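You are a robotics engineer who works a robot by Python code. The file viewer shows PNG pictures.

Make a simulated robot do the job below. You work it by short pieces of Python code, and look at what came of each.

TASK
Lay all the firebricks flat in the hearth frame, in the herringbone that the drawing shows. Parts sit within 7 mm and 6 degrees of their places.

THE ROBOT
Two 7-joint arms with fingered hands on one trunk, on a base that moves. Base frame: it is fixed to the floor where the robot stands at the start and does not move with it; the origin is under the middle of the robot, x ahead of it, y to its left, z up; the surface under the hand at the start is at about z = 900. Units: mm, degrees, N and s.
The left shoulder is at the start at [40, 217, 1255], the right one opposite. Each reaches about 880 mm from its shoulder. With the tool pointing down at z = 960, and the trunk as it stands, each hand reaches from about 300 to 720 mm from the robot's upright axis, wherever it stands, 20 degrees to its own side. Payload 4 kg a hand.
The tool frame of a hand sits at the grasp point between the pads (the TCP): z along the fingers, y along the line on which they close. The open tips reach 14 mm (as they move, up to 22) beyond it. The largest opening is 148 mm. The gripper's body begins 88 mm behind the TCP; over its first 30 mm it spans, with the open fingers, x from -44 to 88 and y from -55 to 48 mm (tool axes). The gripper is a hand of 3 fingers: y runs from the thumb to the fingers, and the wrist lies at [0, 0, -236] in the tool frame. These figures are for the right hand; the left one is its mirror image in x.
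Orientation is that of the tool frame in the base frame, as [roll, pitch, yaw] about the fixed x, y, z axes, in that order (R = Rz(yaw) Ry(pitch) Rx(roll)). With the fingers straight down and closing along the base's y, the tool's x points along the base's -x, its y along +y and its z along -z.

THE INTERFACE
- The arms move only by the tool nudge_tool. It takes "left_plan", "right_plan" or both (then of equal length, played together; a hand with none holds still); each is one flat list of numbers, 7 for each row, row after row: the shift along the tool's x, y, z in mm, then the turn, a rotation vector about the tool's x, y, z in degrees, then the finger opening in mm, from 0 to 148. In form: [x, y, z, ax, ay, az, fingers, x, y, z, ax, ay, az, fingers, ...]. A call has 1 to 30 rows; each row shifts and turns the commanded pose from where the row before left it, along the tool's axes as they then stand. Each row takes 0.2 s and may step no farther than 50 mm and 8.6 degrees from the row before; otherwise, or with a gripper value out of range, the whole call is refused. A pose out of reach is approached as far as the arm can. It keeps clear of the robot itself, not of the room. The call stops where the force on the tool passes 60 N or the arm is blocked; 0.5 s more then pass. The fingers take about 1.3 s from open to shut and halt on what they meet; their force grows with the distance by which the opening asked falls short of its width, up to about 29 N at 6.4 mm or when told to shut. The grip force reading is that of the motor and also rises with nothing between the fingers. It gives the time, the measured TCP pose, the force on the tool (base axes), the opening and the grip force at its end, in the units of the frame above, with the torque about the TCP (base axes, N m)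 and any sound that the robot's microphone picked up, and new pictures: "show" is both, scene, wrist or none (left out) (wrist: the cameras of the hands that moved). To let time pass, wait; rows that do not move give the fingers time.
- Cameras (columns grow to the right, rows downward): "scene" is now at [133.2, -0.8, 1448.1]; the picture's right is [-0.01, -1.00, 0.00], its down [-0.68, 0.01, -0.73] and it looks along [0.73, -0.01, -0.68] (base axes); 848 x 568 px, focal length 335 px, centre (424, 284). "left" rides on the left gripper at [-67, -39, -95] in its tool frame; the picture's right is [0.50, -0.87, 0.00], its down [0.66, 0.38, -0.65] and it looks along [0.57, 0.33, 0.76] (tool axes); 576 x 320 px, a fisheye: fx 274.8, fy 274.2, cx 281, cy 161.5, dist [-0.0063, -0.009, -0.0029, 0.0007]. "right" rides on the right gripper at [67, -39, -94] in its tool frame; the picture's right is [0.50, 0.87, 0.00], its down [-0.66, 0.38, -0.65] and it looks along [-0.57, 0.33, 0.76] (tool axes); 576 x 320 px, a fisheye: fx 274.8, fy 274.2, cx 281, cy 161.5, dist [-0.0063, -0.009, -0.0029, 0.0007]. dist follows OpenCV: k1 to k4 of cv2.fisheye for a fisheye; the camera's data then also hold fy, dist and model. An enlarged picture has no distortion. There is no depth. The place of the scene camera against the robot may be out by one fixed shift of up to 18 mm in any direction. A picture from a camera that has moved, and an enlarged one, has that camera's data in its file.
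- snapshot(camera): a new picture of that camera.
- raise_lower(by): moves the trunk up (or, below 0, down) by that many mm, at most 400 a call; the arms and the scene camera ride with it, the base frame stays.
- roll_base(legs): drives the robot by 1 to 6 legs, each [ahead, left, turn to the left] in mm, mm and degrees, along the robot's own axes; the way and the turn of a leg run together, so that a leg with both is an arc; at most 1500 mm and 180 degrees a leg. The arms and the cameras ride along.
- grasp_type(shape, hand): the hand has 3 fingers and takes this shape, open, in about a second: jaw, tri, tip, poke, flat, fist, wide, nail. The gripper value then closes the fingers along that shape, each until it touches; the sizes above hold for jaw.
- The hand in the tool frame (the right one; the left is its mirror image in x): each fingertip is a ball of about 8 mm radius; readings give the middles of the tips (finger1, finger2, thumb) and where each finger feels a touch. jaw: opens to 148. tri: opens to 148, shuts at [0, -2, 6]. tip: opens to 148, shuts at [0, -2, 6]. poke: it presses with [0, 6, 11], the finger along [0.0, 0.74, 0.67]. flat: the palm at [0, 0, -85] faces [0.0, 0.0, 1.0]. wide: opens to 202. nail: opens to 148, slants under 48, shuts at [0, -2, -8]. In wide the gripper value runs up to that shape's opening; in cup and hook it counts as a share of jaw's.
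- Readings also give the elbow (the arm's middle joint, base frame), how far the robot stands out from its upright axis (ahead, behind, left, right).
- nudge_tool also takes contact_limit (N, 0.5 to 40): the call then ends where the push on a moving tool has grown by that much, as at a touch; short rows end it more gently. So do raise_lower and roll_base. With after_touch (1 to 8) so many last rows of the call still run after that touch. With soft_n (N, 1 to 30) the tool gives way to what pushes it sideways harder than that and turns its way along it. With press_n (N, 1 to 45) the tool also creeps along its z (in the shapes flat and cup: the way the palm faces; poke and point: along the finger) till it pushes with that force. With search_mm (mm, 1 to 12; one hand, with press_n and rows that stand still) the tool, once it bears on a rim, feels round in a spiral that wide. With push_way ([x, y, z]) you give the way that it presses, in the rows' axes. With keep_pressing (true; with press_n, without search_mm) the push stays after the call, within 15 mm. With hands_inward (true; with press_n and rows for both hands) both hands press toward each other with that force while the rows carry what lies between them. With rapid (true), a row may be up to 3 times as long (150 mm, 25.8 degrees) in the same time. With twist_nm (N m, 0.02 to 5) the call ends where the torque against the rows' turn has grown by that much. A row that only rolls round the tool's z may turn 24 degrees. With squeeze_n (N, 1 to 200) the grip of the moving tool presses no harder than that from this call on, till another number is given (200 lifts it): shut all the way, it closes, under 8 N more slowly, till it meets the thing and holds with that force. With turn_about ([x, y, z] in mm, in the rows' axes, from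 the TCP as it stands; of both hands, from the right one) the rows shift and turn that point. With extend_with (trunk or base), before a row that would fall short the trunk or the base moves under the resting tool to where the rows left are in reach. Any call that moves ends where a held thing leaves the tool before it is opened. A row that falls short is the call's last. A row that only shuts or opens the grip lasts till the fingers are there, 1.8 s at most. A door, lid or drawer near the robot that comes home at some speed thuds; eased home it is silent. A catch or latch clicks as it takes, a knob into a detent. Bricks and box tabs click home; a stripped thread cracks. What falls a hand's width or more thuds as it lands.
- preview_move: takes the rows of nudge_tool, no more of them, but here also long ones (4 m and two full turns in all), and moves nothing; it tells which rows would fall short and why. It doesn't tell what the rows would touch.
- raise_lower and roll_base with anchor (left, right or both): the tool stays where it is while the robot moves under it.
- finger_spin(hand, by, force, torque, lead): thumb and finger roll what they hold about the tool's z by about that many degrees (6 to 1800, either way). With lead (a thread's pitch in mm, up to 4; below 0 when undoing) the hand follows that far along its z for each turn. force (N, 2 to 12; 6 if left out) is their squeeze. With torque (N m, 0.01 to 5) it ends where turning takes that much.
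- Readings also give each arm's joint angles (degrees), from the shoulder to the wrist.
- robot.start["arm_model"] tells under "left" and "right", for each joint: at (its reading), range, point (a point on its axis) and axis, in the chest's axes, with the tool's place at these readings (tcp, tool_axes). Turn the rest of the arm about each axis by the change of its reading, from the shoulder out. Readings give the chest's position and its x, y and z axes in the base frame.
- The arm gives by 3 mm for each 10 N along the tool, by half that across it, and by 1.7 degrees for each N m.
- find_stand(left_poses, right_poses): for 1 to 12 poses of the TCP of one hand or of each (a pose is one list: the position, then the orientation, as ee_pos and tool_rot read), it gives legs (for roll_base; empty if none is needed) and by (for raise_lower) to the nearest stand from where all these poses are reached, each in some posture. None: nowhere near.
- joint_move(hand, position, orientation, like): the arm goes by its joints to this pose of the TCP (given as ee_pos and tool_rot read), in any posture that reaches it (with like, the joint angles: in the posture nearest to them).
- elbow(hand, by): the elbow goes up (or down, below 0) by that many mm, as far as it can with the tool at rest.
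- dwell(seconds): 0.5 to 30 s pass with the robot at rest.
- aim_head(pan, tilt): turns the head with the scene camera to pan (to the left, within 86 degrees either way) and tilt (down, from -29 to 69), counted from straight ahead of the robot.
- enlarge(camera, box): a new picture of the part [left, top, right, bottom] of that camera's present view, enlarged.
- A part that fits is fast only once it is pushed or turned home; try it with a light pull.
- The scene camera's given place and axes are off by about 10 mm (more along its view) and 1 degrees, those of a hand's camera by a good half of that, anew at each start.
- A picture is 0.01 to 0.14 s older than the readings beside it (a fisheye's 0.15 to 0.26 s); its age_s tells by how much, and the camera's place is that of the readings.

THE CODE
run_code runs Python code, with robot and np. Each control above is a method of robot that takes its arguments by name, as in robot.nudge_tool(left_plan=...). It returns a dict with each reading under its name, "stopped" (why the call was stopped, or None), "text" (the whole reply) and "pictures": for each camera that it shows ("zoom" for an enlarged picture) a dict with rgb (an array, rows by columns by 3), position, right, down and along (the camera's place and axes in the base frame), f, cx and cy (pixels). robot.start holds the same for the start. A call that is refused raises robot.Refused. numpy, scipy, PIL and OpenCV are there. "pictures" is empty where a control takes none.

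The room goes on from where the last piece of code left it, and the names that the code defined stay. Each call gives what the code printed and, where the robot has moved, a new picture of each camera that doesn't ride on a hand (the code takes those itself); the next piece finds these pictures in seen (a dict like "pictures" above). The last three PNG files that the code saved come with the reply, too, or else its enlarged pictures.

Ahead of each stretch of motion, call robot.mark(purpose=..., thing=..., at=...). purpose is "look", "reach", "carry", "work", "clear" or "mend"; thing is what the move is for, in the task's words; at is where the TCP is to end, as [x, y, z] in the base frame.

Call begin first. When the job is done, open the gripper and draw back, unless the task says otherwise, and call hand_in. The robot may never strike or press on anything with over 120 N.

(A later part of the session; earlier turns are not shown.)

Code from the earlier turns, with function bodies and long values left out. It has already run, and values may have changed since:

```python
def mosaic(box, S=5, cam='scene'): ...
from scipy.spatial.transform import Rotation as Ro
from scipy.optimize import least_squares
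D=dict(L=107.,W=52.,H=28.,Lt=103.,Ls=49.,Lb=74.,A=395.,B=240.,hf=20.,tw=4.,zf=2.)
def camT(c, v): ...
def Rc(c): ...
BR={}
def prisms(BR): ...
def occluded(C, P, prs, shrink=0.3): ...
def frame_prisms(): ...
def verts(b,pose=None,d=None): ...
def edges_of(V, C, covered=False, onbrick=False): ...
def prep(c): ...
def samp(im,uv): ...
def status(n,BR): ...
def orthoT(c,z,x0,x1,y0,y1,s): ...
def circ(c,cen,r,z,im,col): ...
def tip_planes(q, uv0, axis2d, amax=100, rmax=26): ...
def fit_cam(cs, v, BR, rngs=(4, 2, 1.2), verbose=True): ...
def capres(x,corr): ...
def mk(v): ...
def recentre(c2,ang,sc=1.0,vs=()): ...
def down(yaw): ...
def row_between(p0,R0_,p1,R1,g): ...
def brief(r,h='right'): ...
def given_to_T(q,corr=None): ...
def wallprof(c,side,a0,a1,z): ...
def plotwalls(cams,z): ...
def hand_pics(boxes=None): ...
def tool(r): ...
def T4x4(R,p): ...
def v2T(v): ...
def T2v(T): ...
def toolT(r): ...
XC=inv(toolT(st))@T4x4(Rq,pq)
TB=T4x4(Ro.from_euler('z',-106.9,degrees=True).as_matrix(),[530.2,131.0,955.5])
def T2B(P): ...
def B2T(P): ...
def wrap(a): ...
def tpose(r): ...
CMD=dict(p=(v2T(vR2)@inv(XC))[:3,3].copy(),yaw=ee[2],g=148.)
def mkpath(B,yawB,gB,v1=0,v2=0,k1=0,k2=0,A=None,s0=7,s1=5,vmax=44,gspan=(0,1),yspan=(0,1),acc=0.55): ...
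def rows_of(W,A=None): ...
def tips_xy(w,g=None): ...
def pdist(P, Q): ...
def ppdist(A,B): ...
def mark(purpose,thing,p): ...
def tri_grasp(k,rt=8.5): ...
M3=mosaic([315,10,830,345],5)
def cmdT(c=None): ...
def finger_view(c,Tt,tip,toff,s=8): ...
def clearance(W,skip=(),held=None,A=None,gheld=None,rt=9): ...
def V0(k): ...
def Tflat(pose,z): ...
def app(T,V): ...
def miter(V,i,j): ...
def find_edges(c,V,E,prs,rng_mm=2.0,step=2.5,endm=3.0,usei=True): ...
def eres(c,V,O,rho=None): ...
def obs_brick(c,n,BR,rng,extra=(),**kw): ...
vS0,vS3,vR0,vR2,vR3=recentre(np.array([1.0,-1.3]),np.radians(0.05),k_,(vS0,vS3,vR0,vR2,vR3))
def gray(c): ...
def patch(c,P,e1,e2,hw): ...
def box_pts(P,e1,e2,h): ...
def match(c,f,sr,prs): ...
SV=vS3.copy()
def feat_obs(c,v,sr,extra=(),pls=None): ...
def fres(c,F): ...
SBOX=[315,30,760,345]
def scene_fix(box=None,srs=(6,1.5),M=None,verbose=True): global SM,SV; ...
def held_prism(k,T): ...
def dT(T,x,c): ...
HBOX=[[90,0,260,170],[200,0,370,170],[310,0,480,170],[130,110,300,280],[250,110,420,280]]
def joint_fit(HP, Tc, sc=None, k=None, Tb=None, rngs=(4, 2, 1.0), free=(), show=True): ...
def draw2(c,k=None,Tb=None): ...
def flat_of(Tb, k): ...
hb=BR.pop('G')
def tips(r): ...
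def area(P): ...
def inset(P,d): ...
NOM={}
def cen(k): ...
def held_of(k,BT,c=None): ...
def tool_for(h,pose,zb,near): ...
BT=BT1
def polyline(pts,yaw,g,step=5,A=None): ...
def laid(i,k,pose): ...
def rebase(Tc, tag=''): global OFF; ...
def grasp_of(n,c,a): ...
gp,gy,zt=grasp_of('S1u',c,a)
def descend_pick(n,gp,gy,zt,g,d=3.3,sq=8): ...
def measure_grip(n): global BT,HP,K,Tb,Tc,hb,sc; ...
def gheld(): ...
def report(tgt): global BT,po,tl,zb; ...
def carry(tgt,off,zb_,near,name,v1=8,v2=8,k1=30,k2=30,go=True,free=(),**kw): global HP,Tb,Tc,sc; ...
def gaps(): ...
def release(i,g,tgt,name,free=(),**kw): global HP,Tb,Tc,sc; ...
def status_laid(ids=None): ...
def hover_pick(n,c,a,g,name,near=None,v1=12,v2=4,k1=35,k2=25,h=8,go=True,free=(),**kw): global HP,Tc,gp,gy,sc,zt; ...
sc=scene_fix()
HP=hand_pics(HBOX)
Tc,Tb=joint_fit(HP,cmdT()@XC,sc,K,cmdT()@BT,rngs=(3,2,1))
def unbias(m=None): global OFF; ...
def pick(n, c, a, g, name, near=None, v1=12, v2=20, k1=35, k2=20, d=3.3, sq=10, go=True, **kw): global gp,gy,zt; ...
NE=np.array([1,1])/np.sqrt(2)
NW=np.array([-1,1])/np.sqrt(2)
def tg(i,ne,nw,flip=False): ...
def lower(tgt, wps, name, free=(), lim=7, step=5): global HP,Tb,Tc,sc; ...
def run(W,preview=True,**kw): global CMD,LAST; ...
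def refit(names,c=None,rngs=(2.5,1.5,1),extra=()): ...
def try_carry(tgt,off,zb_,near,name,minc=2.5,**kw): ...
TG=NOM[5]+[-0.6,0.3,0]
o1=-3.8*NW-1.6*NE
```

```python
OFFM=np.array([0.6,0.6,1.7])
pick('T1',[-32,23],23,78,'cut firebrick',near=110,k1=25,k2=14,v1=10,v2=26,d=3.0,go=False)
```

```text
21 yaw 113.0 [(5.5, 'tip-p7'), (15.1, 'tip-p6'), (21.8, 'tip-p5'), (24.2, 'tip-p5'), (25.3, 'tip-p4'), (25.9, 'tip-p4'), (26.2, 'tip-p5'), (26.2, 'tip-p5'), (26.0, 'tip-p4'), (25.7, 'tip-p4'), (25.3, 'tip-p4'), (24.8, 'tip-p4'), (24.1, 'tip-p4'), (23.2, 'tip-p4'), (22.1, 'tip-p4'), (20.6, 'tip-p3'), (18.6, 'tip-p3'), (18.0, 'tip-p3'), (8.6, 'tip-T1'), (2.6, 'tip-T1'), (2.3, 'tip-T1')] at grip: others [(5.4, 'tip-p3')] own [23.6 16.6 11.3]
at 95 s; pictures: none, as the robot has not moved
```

```python
pick('T1',[-31,23.5],24,80,'cut firebrick',near=110,k1=25,k2=14,v1=10,v2=26,d=3.0)
```

```text
21 yaw 114.0 [(5.6, 'tip-p7'), (15.1, 'tip-p6'), (21.9, 'tip-p5'), (24.2, 'tip-p5'), (25.3, 'tip-p4'), (25.9, 'tip-p4'), (26.2, 'tip-p5'), (26.2, 'tip-p5'), (26.0, 'tip-p4'), (25.7, 'tip-p4'), (25.3, 'tip-p4'), (24.8, 'tip-p4'), (24.1, 'tip-p4'), (23.3, 'tip-p4'), (22.2, 'tip-p4'), (20.7, 'tip-p3'), (18.6, 'tip-p3'), (17.8, 'tip-p3'), (9.8, 'tip-T1'), (4.1, 'tip-T1'), (3.9, 'tip-T1')] at grip: others [(5.3, 'tip-p3')] own [24.2 17.1 12.9]
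t100.6 n21 stop=None cmd [-116.6   152.43   28.19] 114.0 read-cmd [1.12 1.59 0.81] F [0.7 0.1 0.4] w 80.0 0.1 j [94.7, 19.4, -104.6, 74.3, -110.4, 94.1, -71.7] []
t102.5 n1 stop=None cmd [-116.6   152.43   28.19] 114.0 read-cmd [ 1.87  1.51 -0.89] F [-0.5 -0.4  0.2] w 59.7 10.2 j [94.6, 19.4, -104.7, 74.4, -110.4, 94.1, -71.6] []
tips r [29.12 36.83 40.  ] [[25.8, 13.5, 4.5], [-31.9, 18.4, 5.0], [-0.2, -40.0, 4.7]] touch [[20.3, 11.6, 4.6], [-27.5, 15.6, 4.5], [-2.6, -35.8, 4.4]]
scene: marks 96 res 0.012 cam [ -53.57 -325.42  450.33]
static 375 res 0.15; marks 2 res 0.36; held: hand 280 res 0.06 scene 135 res 0.07
tool-cmd [-0.22  1.18  0.68] tilt [-0.17 -0.47] dyaw -0.1
brick moved [0.69 0.01] 0.79 z -0.26 tilt [ 0.09 -0.65] depth 2.06
off [0.38 1.78 2.38]
at 103 s; pictures: scene, h.png
```

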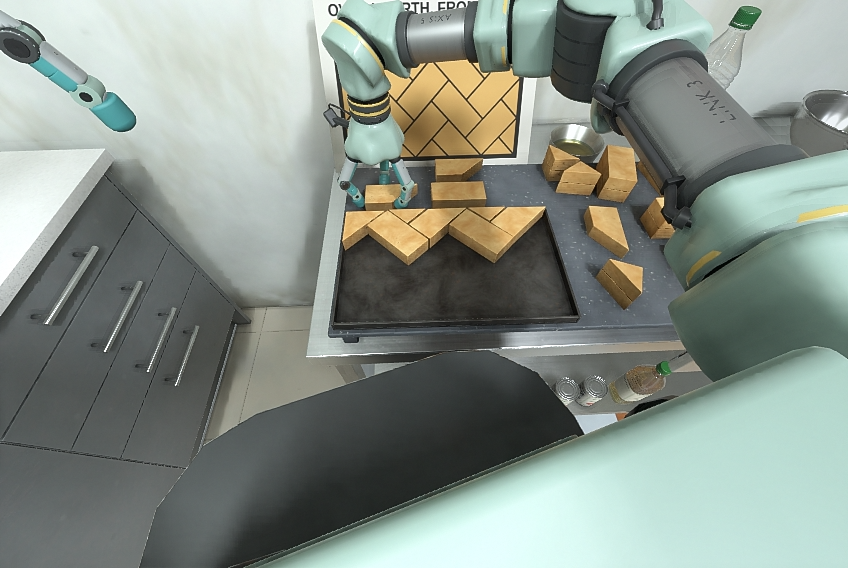

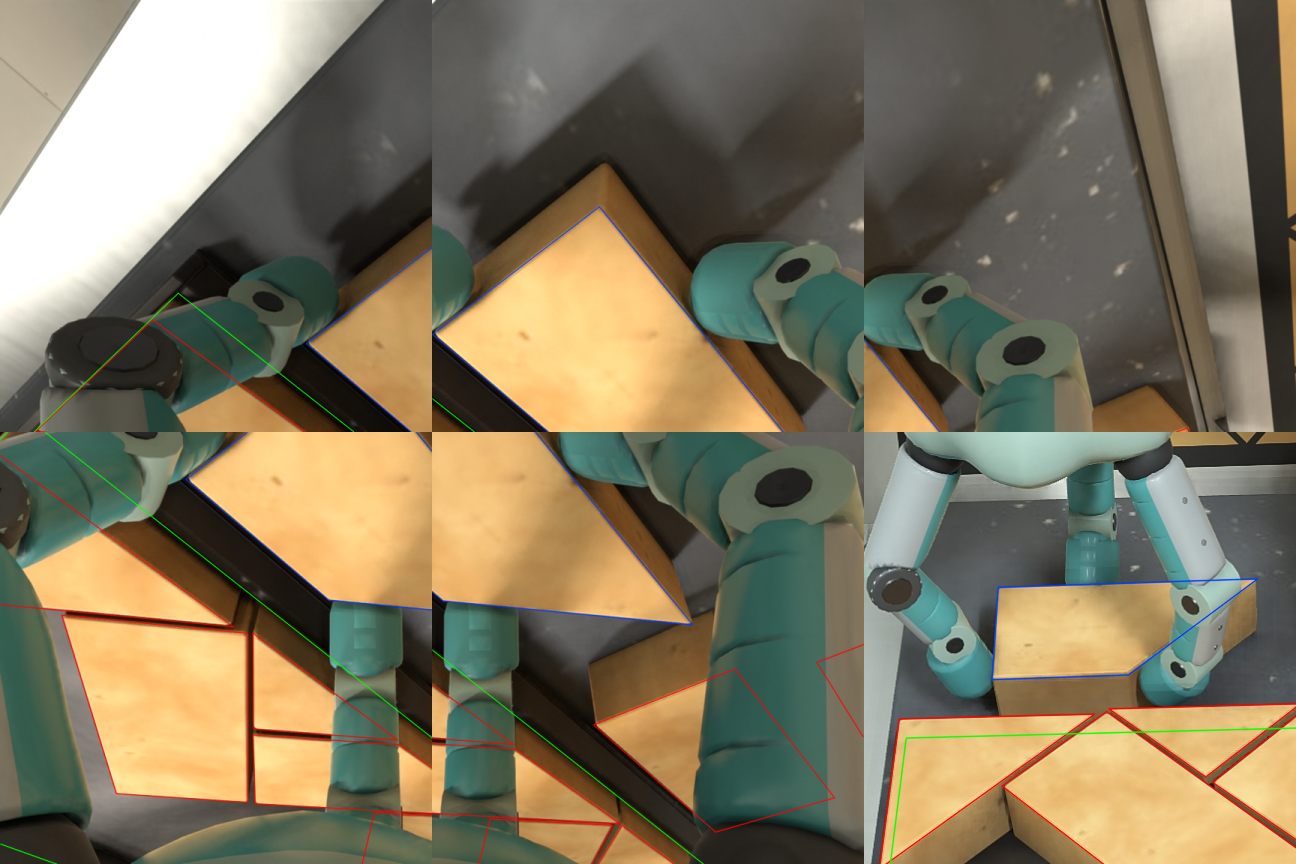

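```python
def lift_check(h,name,at):
    global Tc,Tb,sc,HP
    mark('carry',name,at)
    r=run(mkpath(CMD['p']+[0,0,h],CMD['yaw'],0,s0=6,s1=9));tips(r)
    sc=scene_fix();HP=hand_pics(HBOX)
    Tc,Tb=joint_fit(HP,cmdT()@XC,sc,K,cmdT()@BT,rngs=(3,2,1));report(hb['pose']);rebase(Tc,'lift')
    print('top in tool z',round(app(BT,np.r_[cen(K),D['H']])[2],2))
lift_check(14,'cut firebrick',[-145,30,60])
```

```text
t103.6 n2 stop=None cmd [-116.82  153.61   42.87] 114.0 read-cmd [ 1.33  1.46 -1.37] F [-0.2  0.3 -1.2] w 58.4 10.1 j [96.1, 19.5, -104.6, 74.6, -109.8, 95.3, -72.2] []
tips r [28.43 36.63 40.  ] [[24.8, 13.9, 4.1], [-31.5, 18.7, 6.1], [-0.2, -40.0, 4.7]] touch [[19.4, 12.7, 6.1], [-27.1, 15.7, 4.9], [-1.9, -34.4, 4.8]]
scene: marks 98 res 0.011 cam [ -53.76 -325.46  450.32]
static 455 res 0.11; marks 3 res 0.16; held: hand 260 res 0.07 scene 173 res 0.11
tool-cmd [-0.12  0.27 -0.63] tilt [-0.18 -0.37] dyaw -0.03
brick-target [0.62 0.72] 1.55 bottom 13.66 tilt [ 0.23 -0.99] slip [ 0.32  0.23 -0.55] tcp z 42.24
off [0.26 2.04 1.75]
top in tool z 3.32
at 104 s; pictures: scene, h.png
```

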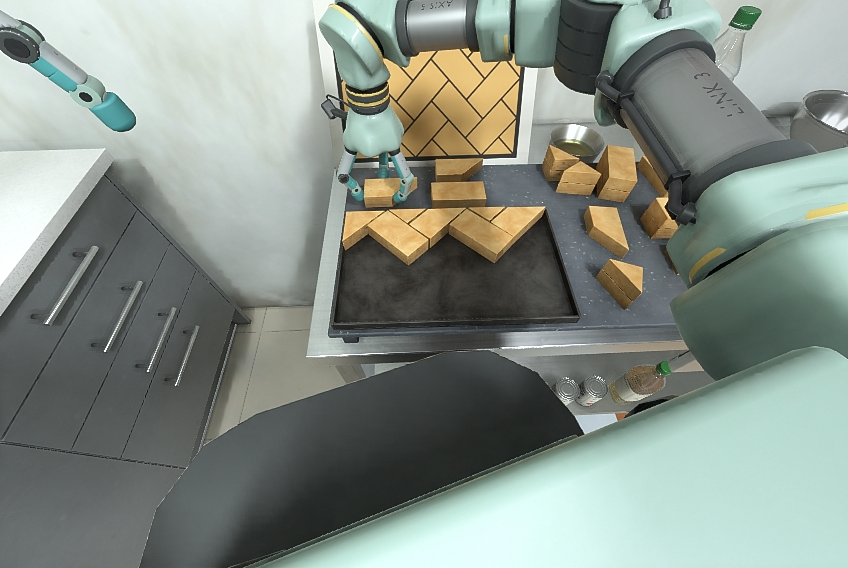

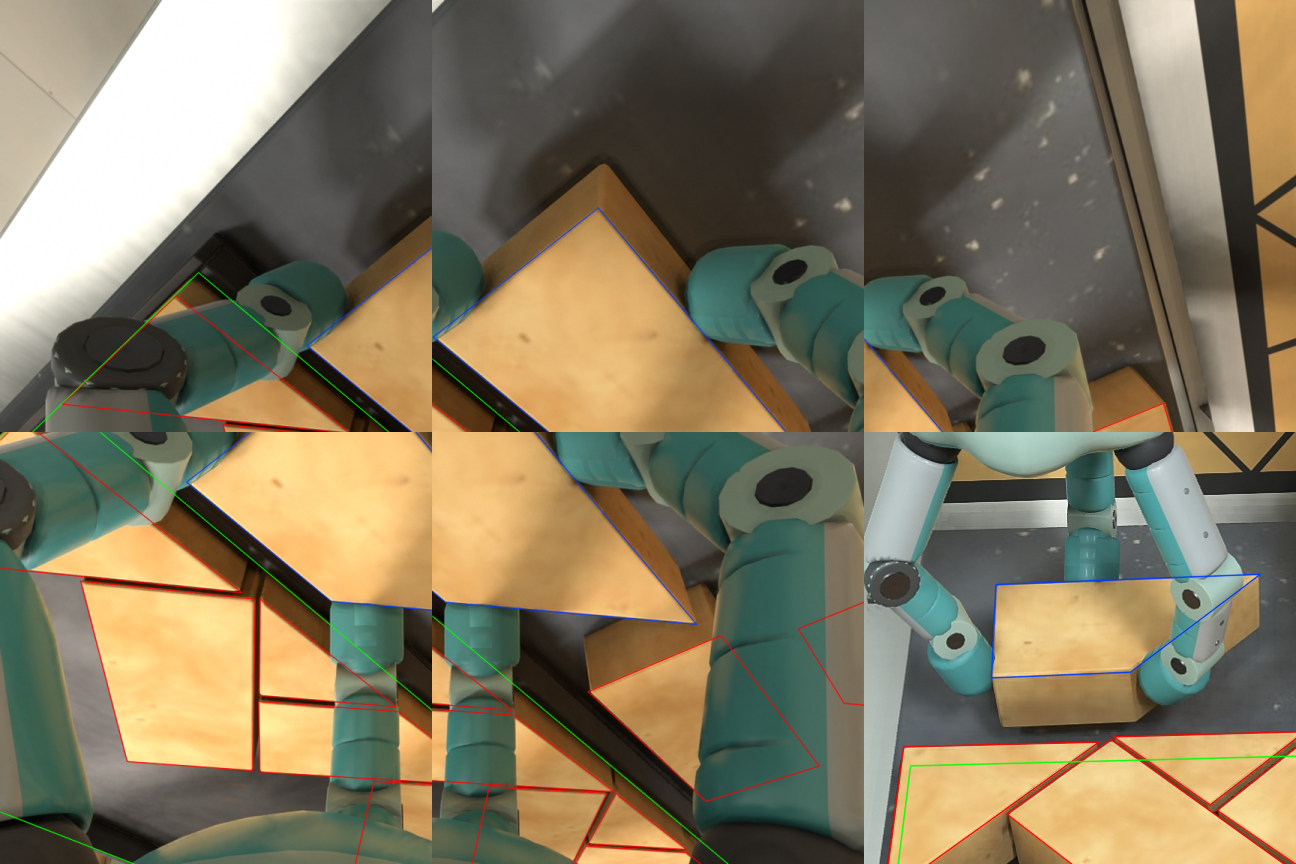

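```python
TG=NOM[9]+[0.4,2.5,0];o1=np.array([1.0,-3.8])
try_carry(TG,o1,33.5,-22,'cut firebrick',v1=14,v2=4,k1=22,k2=14,s0=9,free=['p1','p2'],yspan=(0.08,0.95))
```

```text
20 yaw -22.6 [(17.2, 'brick-fr'), (14.6, 'brick-p3'), (11.0, 'brick-p3'), (11.4, 'brick-p1'), (12.9, 'brick-p1'), (14.1, 'brick-p1'), (15.0, 'brick-p1'), (15.6, 'brick-p1'), (16.1, 'brick-p1'), (16.5, 'brick-p1'), (16.8, 'brick-p1'), (17.0, 'brick-p1'), (17.1, 'brick-p1'), (17.1, 'brick-p1'), (16.9, 'brick-p1'), (16.4, 'brick-p1'), (15.8, 'brick-p1'), (14.5, 'brick-p1'), (11.2, 'brick-p2'), (4.7, 'brick-p2')]
t108.1 n20 stop=None cmd [-142.96   28.92   62.07] -22.6 read-cmd [1.01 1.68 1.03] F [ 0.4  0.2 -1.4] w 57.8 9.7 j [89.5, 20.5, -87.2, 101.0, -127.4, 113.3, 82.9] []
tips r [30.29 36.39 39.5 ] [[26.2, 15.2, 5.4], [-31.1, 18.9, 6.2], [0.0, -39.5, 5.3]] touch [[21.5, 12.8, 5.8], [-26.1, 17.6, 6.1], [-1.3, -34.1, 5.2]]
scene: marks 94 res 0.01 cam [ -53.78 -325.84  443.44]
static 169 res 0.04; marks 7 res 0.07; held: hand 254 res 0.03 scene 143 res 0.12
tool-cmd [1.57 0.56 1.97] tilt [-0.    0.57] dyaw 0.03
brick-target [ 2.98 -3.77] 0.5 bottom 35.2 tilt [ 0.33 -0.75] slip [0.62 0.49 0.23] tcp z 64.03
off [1.83 2.6  3.71]
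gaps {'p1': 3.75, 'p2': 0.59, 'L': 4.03}
   p1 off [-0.72 -1.73] -0.1
   p2 off [ 1.56 -0.49] -0.31
at 108 s; pictures: scene, h.png
```

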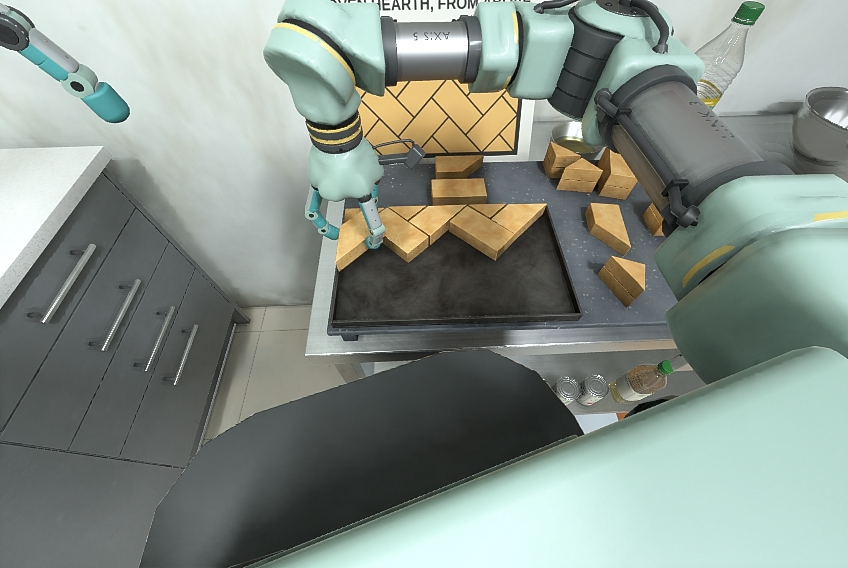

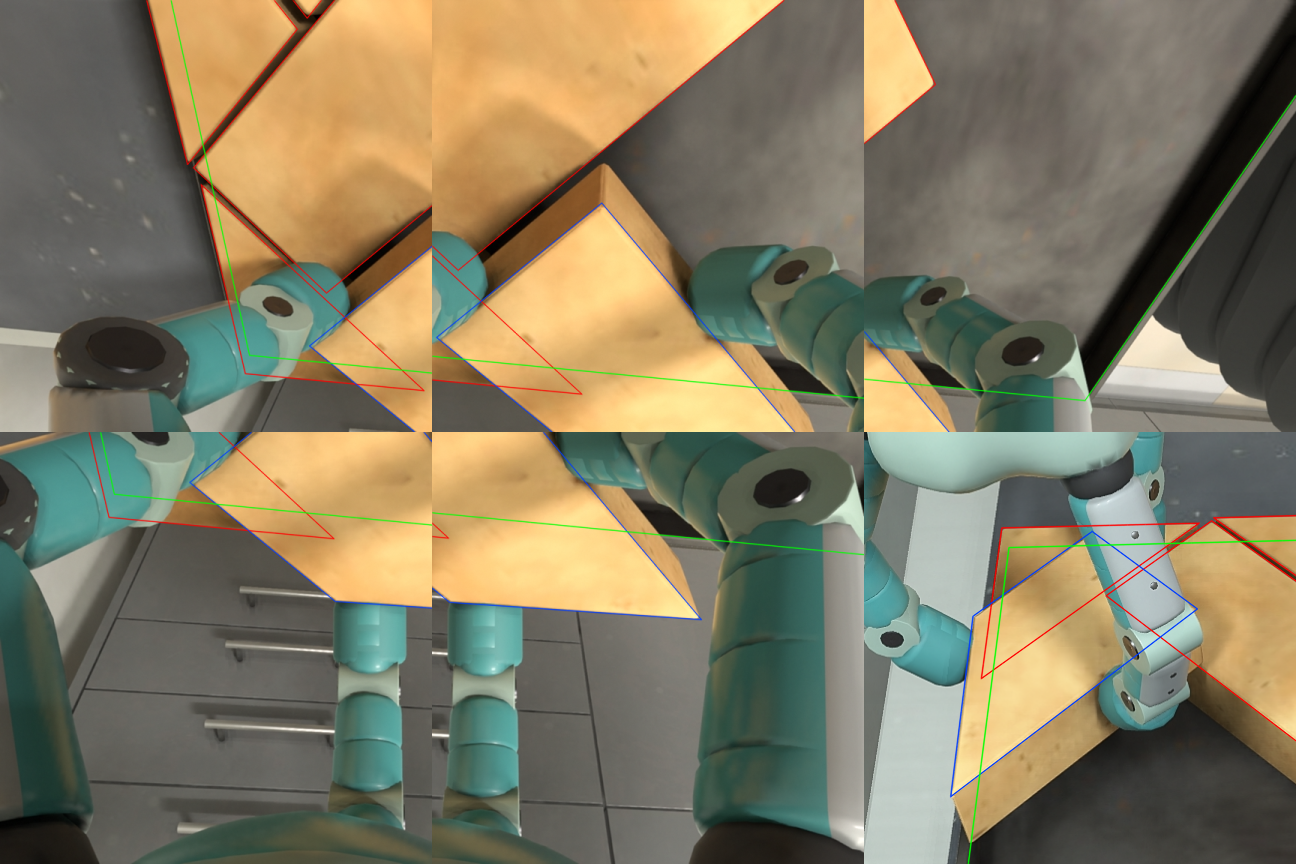

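```python
lower(TG,[([0.7,-4.2],61),([0.6,-3.8],53),([0.3,-1.5],47.5),([0.1,0.2],46.8)],'cut firebrick',free=['p1','p2'])
```

```text
t109.9 n6 stop=None cmd [-144.21   33.4    46.8 ] -23.1 read-cmd [ 0.42  0.51 -1.9 ] F [-0.2 -0.6 -1.3] w 57.5 10.1 j [87.7, 20.0, -88.0, 99.9, -128.5, 111.9, 83.3] []
tips r [30.29 36.39 39.5 ] [[26.2, 15.2, 5.4], [-31.1, 18.9, 6.2], [0.0, -39.5, 5.3]] touch [[20.8, 13.6, 5.7], [-26.3, 17.0, 6.0], [-2.5, -34.0, 6.0]]
scene: marks 84 res 0.011 cam [ -53.71 -325.98  443.49]
static 181 res 0.03; marks 6 res 0.03; held: hand 223 res 0.03 scene 146 res 0.10
tool-cmd [-0.57 -1.58 -1.  ] tilt [0.23 0.25] dyaw -0.01
brick-target [-0.45 -1.47] 0.02 bottom 16.85 tilt [ 0.34 -0.07] slip [-0.04  0.02  0.12] tcp z 45.8
off [1.25 1.02 2.72]
gaps {'p1': 0.01, 'p2': 1.62, 'L': 0.69}
   p1 off [-0.71 -1.72] -0.05
   p2 off [ 1.53 -0.44] -0.35
at 110 s; pictures: scene, h.png
```

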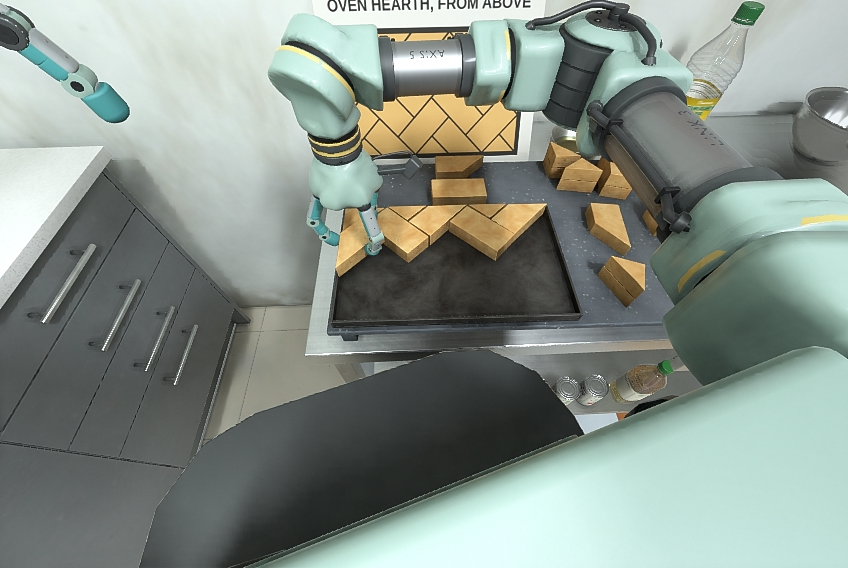

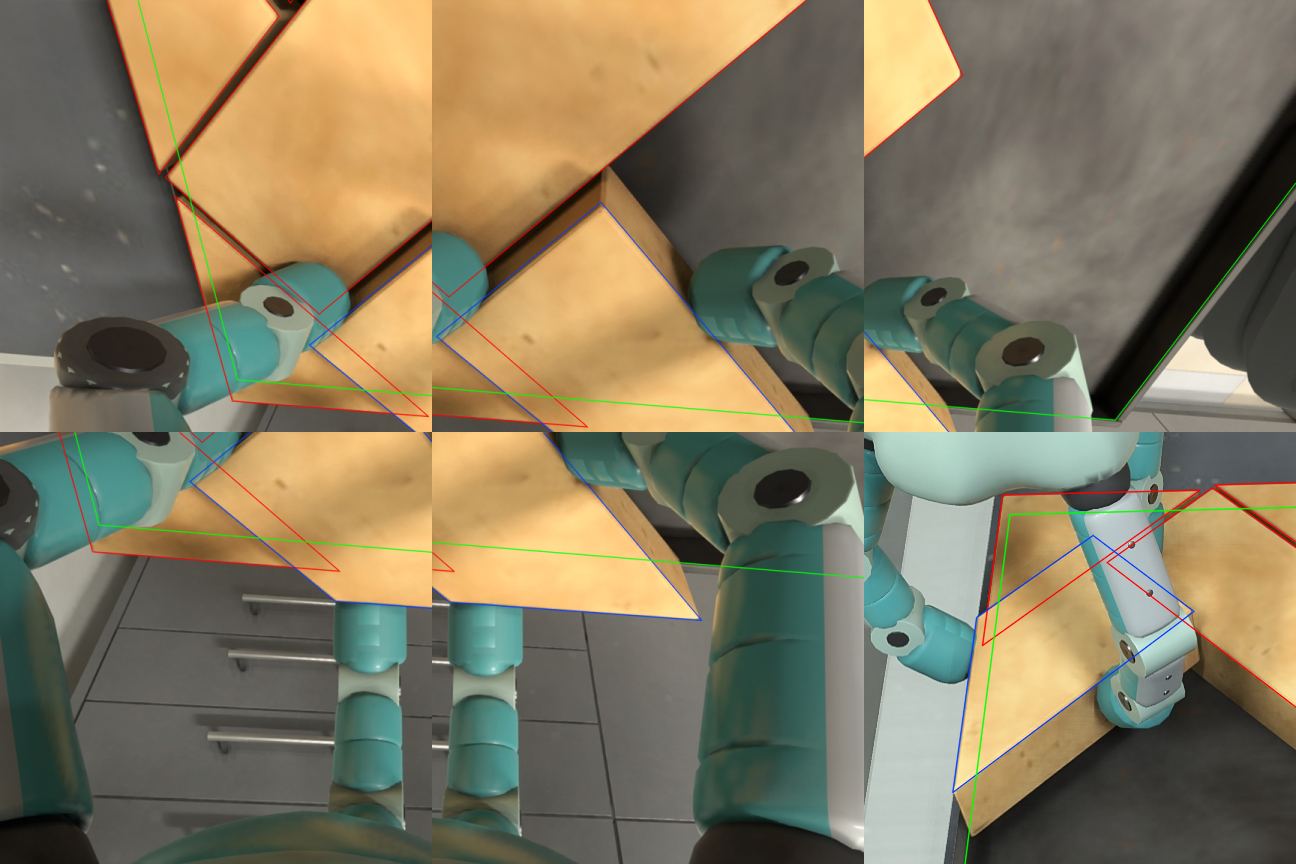

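```python
release(9,74,TG,'cut firebrick',free=['p1','p2'])
refit([n for n in BR if BR[n].get('laid') and n not in('p1','p2','p9')]);status_laid()
```

```text
t111.1 n1 stop=None cmd [-144.78   31.82   45.8 ] -23.1 read-cmd [ 0.9   2.06 -1.1 ] F [0.  0.5 0.5] w 73.8 0.0 j [87.7, 20.0, -88.0, 99.9, -128.5, 111.8, 83.3] []
tips r [44.55 43.76 44.5 ] [[38.8, 21.9, 6.2], [-38.0, 21.7, 6.3], [0.2, -44.5, 4.5]] touch None
scene: marks 84 res 0.012 cam [ -53.69 -326.03  443.5 ]
static 250 res 0.03; marks 4 res 0.09; held: hand 278 res 0.03 scene 163 res 0.10
tool-cmd [ 0.09  0.57 -0.34] tilt [0.23 0.35] dyaw -0.05
fell 13.1 shift [1.55 0.16] -1.21 z 3.77 tilt [0.71 0.14]
off [1.34 1.59 2.38]
   p1 off [-0.65 -1.48] -0.1
   p2 off [ 1.47 -0.38] -0.37
   p9 off [1.5  1.19] -1.19
p3 94 res 0.01 moved [0.04 0.02] -0.01
p4 186 res 0.03 moved [-0.04 -0.06] 0.11
p6 94 res 0.02 moved [-0.11  0.01] 0.11
p7 220 res 0.06 moved [-0.09  0.04] 0.0
p5 279 res 0.12 moved [ 0.11 -0.14] 0.05
   p1 off [-0.65 -1.48] -0.1
   p3 off [0.91 0.73] 0.13
   p4 off [ 2.01 -0.18] 1.01
   p2 off [ 1.47 -0.38] -0.37
   p6 off [-0.44  0.73] 0.11
   p7 off [ 0.13 -0.83] -0.54
   p5 off [ 0.45 -1.51] 1.43
   p9 off [1.5  1.19] -1.19
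at 111 s; pictures: scene, h.png
```

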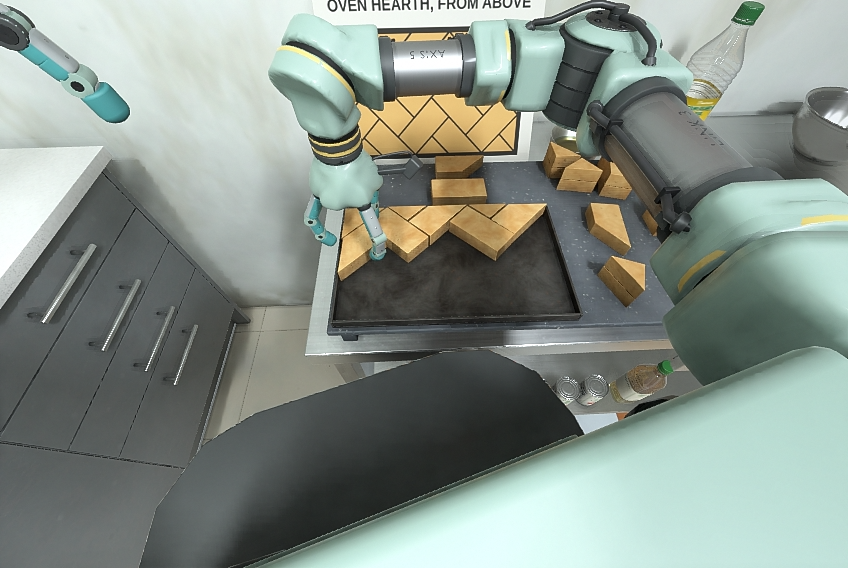

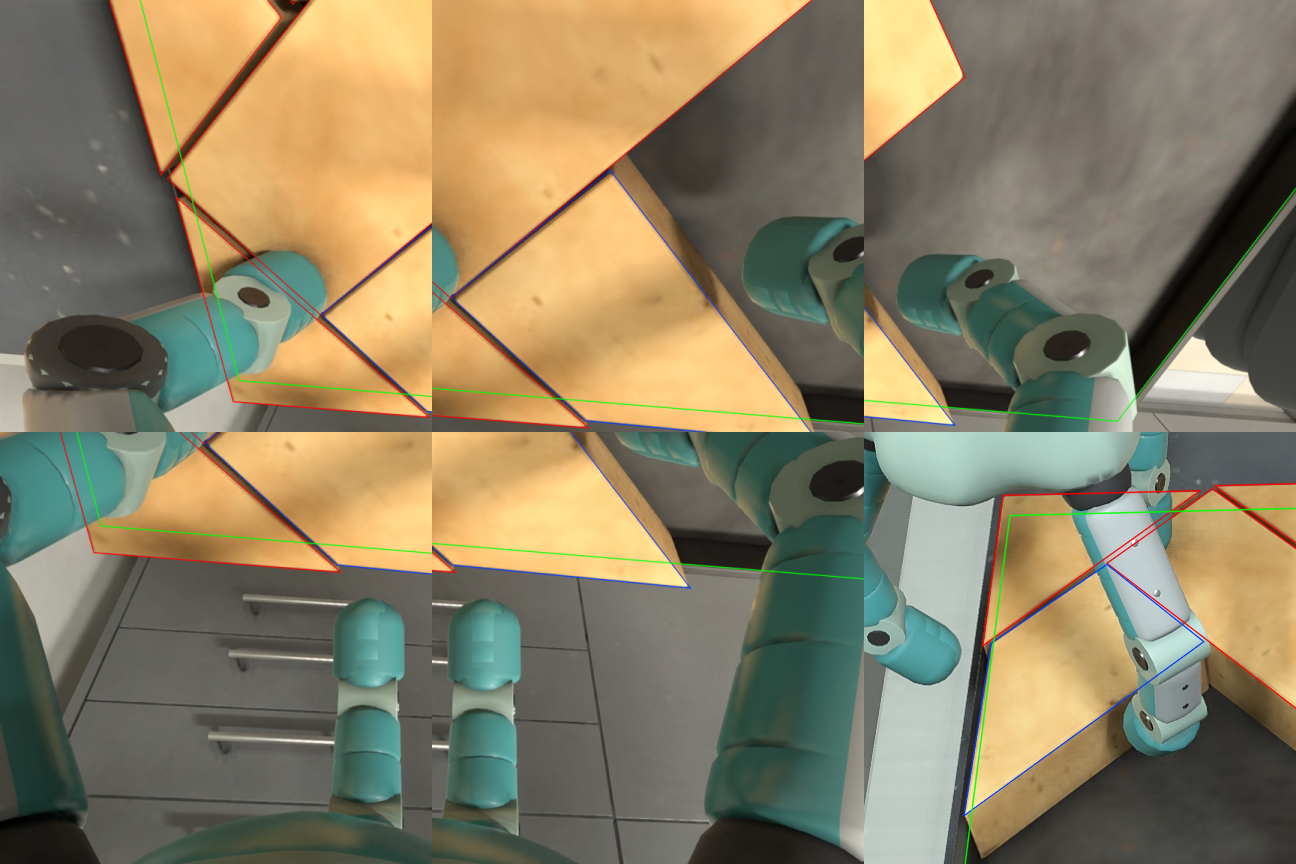

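```python
OFFM=np.array([0.6,0.7,1.5])
def try_pick(n,c,a,g,name,minc=1.0,**kw):
    global gp,gy,zt
    unbias();gp,gy,zt=grasp_of(n,np.array(c,float),a);near=kw.get('near');near=gy if near is None else near;gy=near+wrap(gy-near)
    k2={k:v for k,v in kw.items() if k not in('near','d','sq')}
    W=mkpath(np.r_[gp,zt+6-kw.get('d',3.3)],gy,g,**{**dict(v1=12,v2=20,k1=35,k2=20,gspan=(0.15,0.8),yspan=(0.05,0.9),s1=3,acc=0.45),**k2});cl=clearance(W)
    if min(cl[1:])[0]<minc or min(cl[2:-4])[0]<10: print('TOO NEAR',cl);return False
    pick(n,c,a,g,name,**kw);return True
try_pick('F2u',[-15.2,0],60,78,'full firebrick',near=40,k1=55,k2=20,v1=10,v2=28,d=3.0)
```

```text
19 yaw 43.3 [(3.5, 'tip-p2'), (14.0, 'tip-p2'), (24.9, 'tip-p2'), (32.6, 'tip-p2'), (38.5, 'tip-p2'), (43.3, 'tip-p2'), (47.0, 'tip-p2'), (49.6, 'tip-p4'), (51.2, 'tip-p5'), (52.0, 'tip-p7'), (45.7, 'tip-S3u'), (32.3, 'tip-S3u'), (28.1, 'tip-F2u'), (25.9, 'tip-F2u'), (23.0, 'tip-F2u'), (21.3, 'tip-F2u'), (9.3, 'tip-F2u'), (4.2, 'tip-F2u'), (4.0, 'tip-F2u')] at grip: others [(16.7, 'tip-F2l')] own [16.5 13.  16.5]
t116.4 n19 stop=None cmd [326.64 177.54  53.38] 43.3 read-cmd [0.82 4.67 0.42] F [0.3 0.2 0.1] w 77.2 0.1 j [100.4, 68.8, -106.4, 77.3, -116.2, 101.4, -50.3] []
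t118.0 n1 stop=None cmd [326.64 177.54  53.38] 43.3 read-cmd [0.88 4.47 0.02] F [ 0.8 -0.6 -1.2] w 56.9 10.0 j [100.3, 68.9, -106.4, 77.3, -116.1, 101.4, -50.4] []
tips r [34.97 39.84 33.9 ] [[29.8, 18.3, 6.1], [-34.4, 20.1, 6.5], [0.4, -33.9, 5.9]] touch [[26.6, 12.9, 5.4], [-29.4, 16.6, 5.6], [2.0, -28.1, 6.3]]
numpy/_core/fromnumeric.py:3860: RuntimeWarning: Mean of empty slice.
  return _methods._mean(a, axis=axis, dtype=dtype,
numpy/_core/_methods.py:144: RuntimeWarning: invalid value encountered in scalar divide
  ret = ret.dtype.type(ret / rcount)
scene: marks 0 res nan cam [ -49.72 -323.7   446.4 ]
static 432 res 0.09; marks 22 res 0.30; held: hand 239 res 0.06 scene 44 res 0.07
tool-cmd [0.16 2.94 0.55] tilt [-0.44 -0.13] dyaw 0.29
brick moved [0.17 0.83] 0.07 z 0.96 tilt [-0.43 -0.59] depth 3.42
off [0.76 3.64 2.05]
at 118 s; pictures: scene, h.png
```

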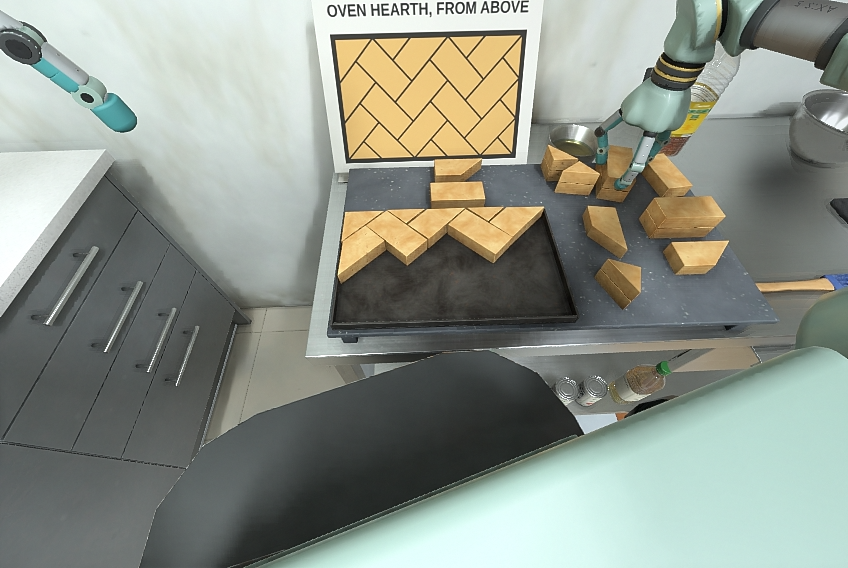

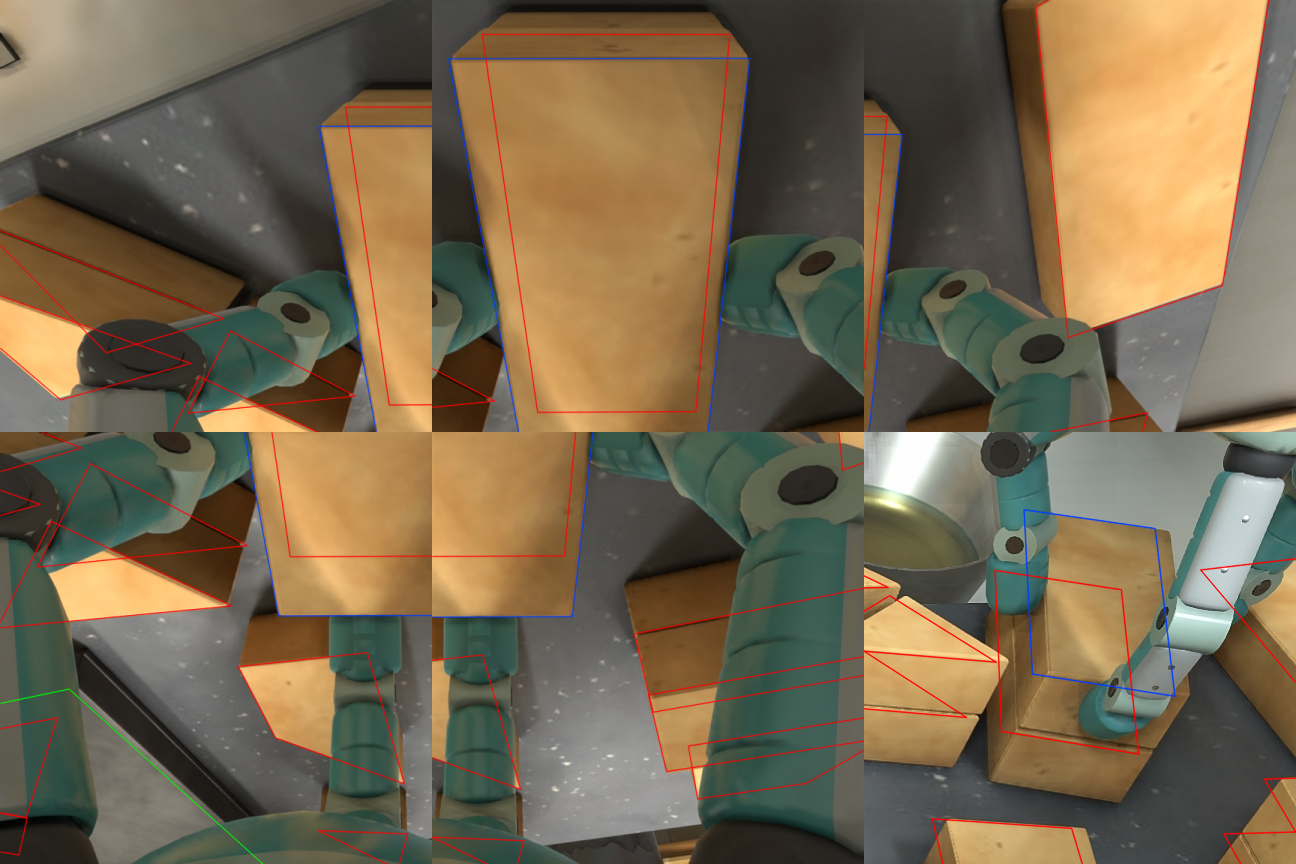

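```python
SREF=(vS3.copy(),M3['position'].copy(),Rc(M3))
def scene_fix(box=None,srs=(8,3,1.5),M=None,verbose=True):
    global SV,SM
    M=M or mosaic(box or SBOX,5);prep(M);gray(M);Rt=TB[:3,:3].T
    v=np.r_[Ro.from_matrix(Rt@Rc(M)@SREF[2].T@Rt.T@Ro.from_rotvec(SREF[0][:3]).as_matrix()).as_rotvec(),SREF[0][3:]+Rt@(M['position']-SREF[1])]
    for sr in srs:
        F=feat_obs(M,v,sr);s=least_squares(lambda x:fres(camT(M,x),F),v,loss='cauchy',f_scale=0.3 if sr>2 else 0.1,x_scale='jac');v=s.x
    if len(F[0])<25: raise RuntimeError('scene fit lost')
    if verbose: print('scene: marks',len(F[0]),'res',np.median(np.abs(s.fun)).round(3),'cam',v[3:])
    SV=v;SM=M;return camT(M,v)
BR['F2u']=hb;measure_grip('F2u')
```

```text
scene: marks 114 res 0.011 cam [ -50.86 -326.13  451.02]
static 434 res 0.13; marks 22 res 0.23; held: hand 237 res 0.05 scene 101 res 0.04
tool-cmd [-0.15 -0.22 -0.26] tilt [-0.3  -0.19] dyaw 0.25
brick moved [0.04 0.56] -0.03 z 0.2 tilt [-0.14  0.09] depth 2.91
off [0.61 3.42 1.78]
at 118 s; pictures: h.png
```

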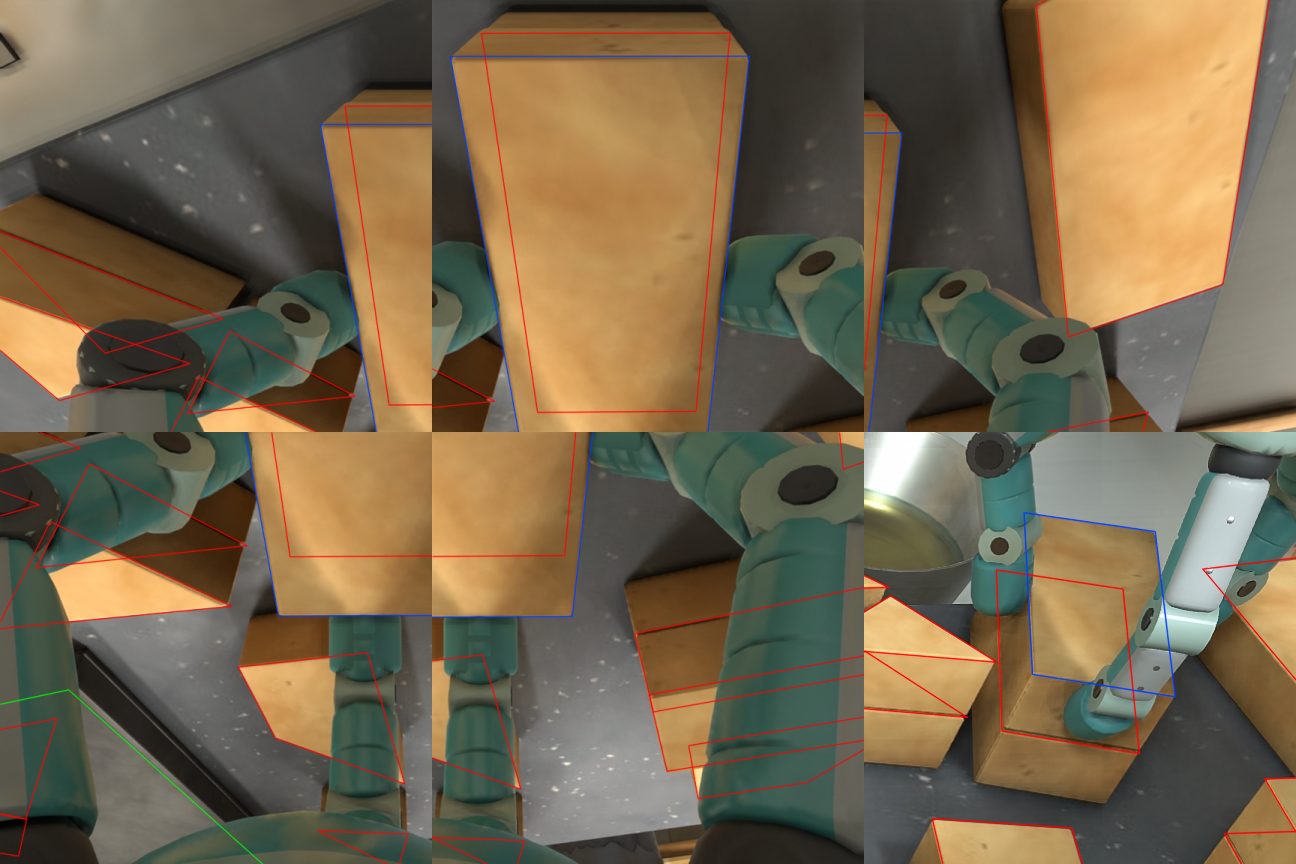

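```python
OFFH=np.array([0.7,1.5,3.0])
unbias(OFFH)
TG=tg(11,1.5,1.7,True);o1=-3.9*NW-3.7*NE
try_carry(TG,o1,33.5,15,'full firebrick',v1=27,v2=6,k1=36,k2=48,free=['p2','p4','p5'])
```

```text
15 yaw 15.3 [(5.0, 'brick-F2l'), (12.6, 'brick-S3u'), (11.3, 'brick-S3u'), (18.3, 'brick-S3u'), (23.3, 'brick-S3u'), (26.4, 'brick-S3u'), (27.8, 'brick-S3u'), (46.6, 'brick-S3u'), (45.5, 'brick-p5'), (41.6, 'brick-p5'), (36.6, 'brick-p5'), (30.4, 'brick-p5'), (22.5, 'brick-p5'), (12.4, 'brick-p4'), (4.5, 'brick-p4')]
t122.3 n15 stop=None cmd [-27.52   5.72  61.71] 15.3 read-cmd [ 1.86  1.26 -3.71] F [ 0.5 -0.  -1.8] w 56.4 10.3 j [91.9, 38.6, -92.5, 120.4, -123.3, 106.9, 49.2] []
tips r [35.88 38.88 33.9 ] [[31.6, 17.0, 5.5], [-34.3, 18.3, 6.7], [0.4, -33.9, 5.9]] touch [[28.0, 12.1, 5.7], [-30.0, 16.6, 4.7], [3.1, -30.8, 6.9]]
scene: marks 90 res 0.012 cam [ -52.85 -325.82  450.73]
static 375 res 0.07; marks 7 res 0.02; held: hand 242 res 0.06 scene 138 res 0.11
tool-cmd [-0.07  0.77 -1.73] tilt [-0.1  -0.02] dyaw 0.22
brick-target [ 0.51 -3.06] 0.97 bottom 31.14 tilt [0.49 0.58] slip [ 0.88 -1.32  0.61] tcp z 59.98
off [0.63 2.27 1.27]
gaps {'p4': -0.06, 'p2': 0.75, 'p5': 0.33}
   p4 off [ 2.34 -0.07] 1.03
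   p2 off [ 1.66 -0.59] -0.11
   p5 off [ 0.36 -1.33] 1.45
at 122 s; pictures: scene, h.png
```

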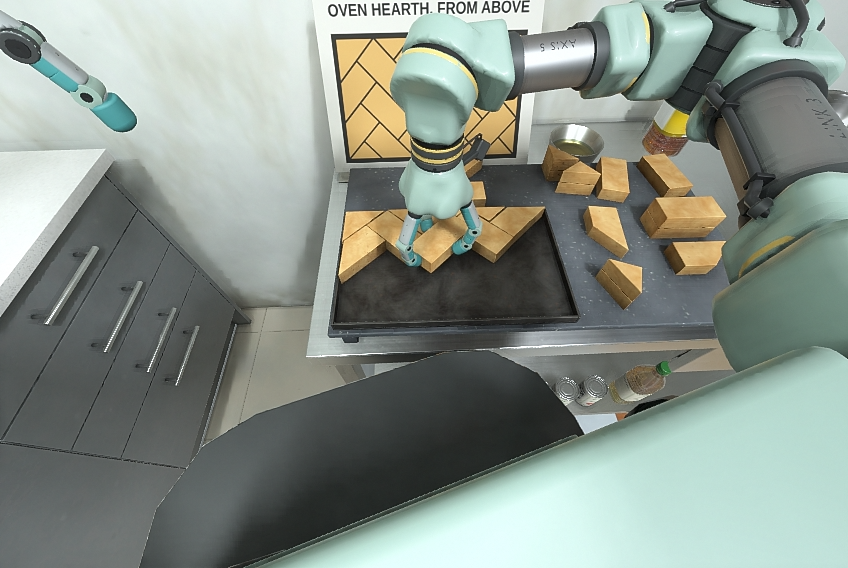

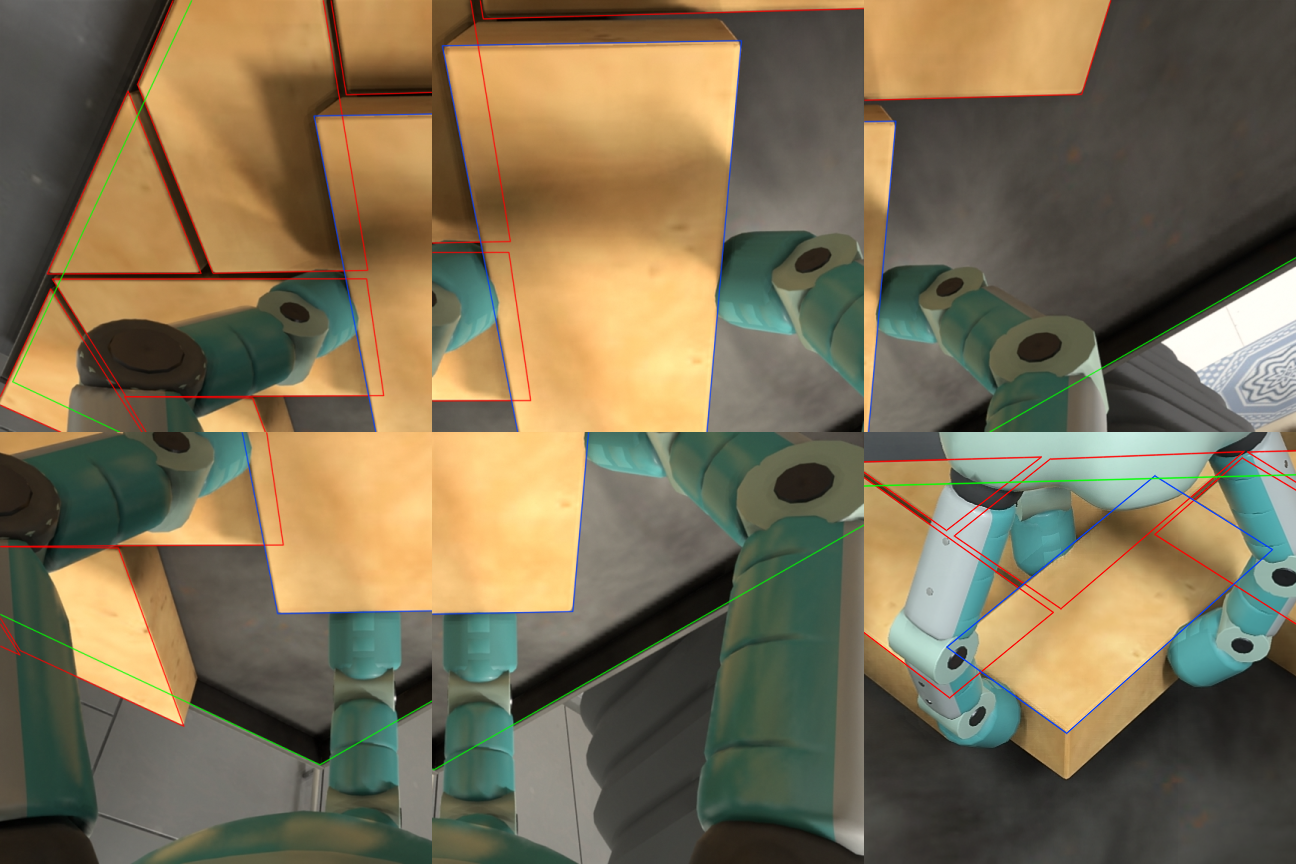

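```python
lower(TG,[(o1,59.5),(o1,54),(o1*0.6,47.5),([0,0.7],46.6)],'full firebrick',free=['p2','p4','p5','p3'],lim=8)
```

```text
t124.1 n6 stop=None cmd [-28.27  10.43  46.6 ] 14.3 read-cmd [ 2.01  0.24 -1.  ] F [ 0.7 -3.  -2.1] w 56.2 9.6 j [90.4, 38.5, -93.0, 119.2, -124.3, 105.9, 49.6] []
tips r [34.27 39.59 33.9 ] [[29.7, 17.1, 6.0], [-34.9, 18.7, 5.7], [0.4, -33.9, 5.9]] touch [[27.7, 11.0, 5.6], [-29.6, 15.8, 4.9], [2.8, -30.5, 6.0]]
scene: marks 91 res 0.014 cam [ -52.62 -326.41  450.78]
static 347 res 0.09; marks 8 res 0.06; held: hand 221 res 0.05 scene 138 res 0.17
tool-cmd [ 0.42 -0.77  1.19] tilt [ 0.1 -0.4] dyaw 0.41
brick-target [ 0.46 -0.34] -0.13 bottom 18.98 tilt [-0.13  1.18] slip [-0.03  0.19 -0.06] tcp z 47.79
off [1.05 1.5  2.46]
gaps {'p4': 0.0, 'p2': -0.13, 'p5': 0.43}
   p3 off [0.69 0.91] 0.3
   p4 off [1.57 0.91] -0.07
   p2 off [1.06 0.39] -0.06
   p5 off [ 1.13 -0.23] 0.16
at 124 s; pictures: scene, h.png
```

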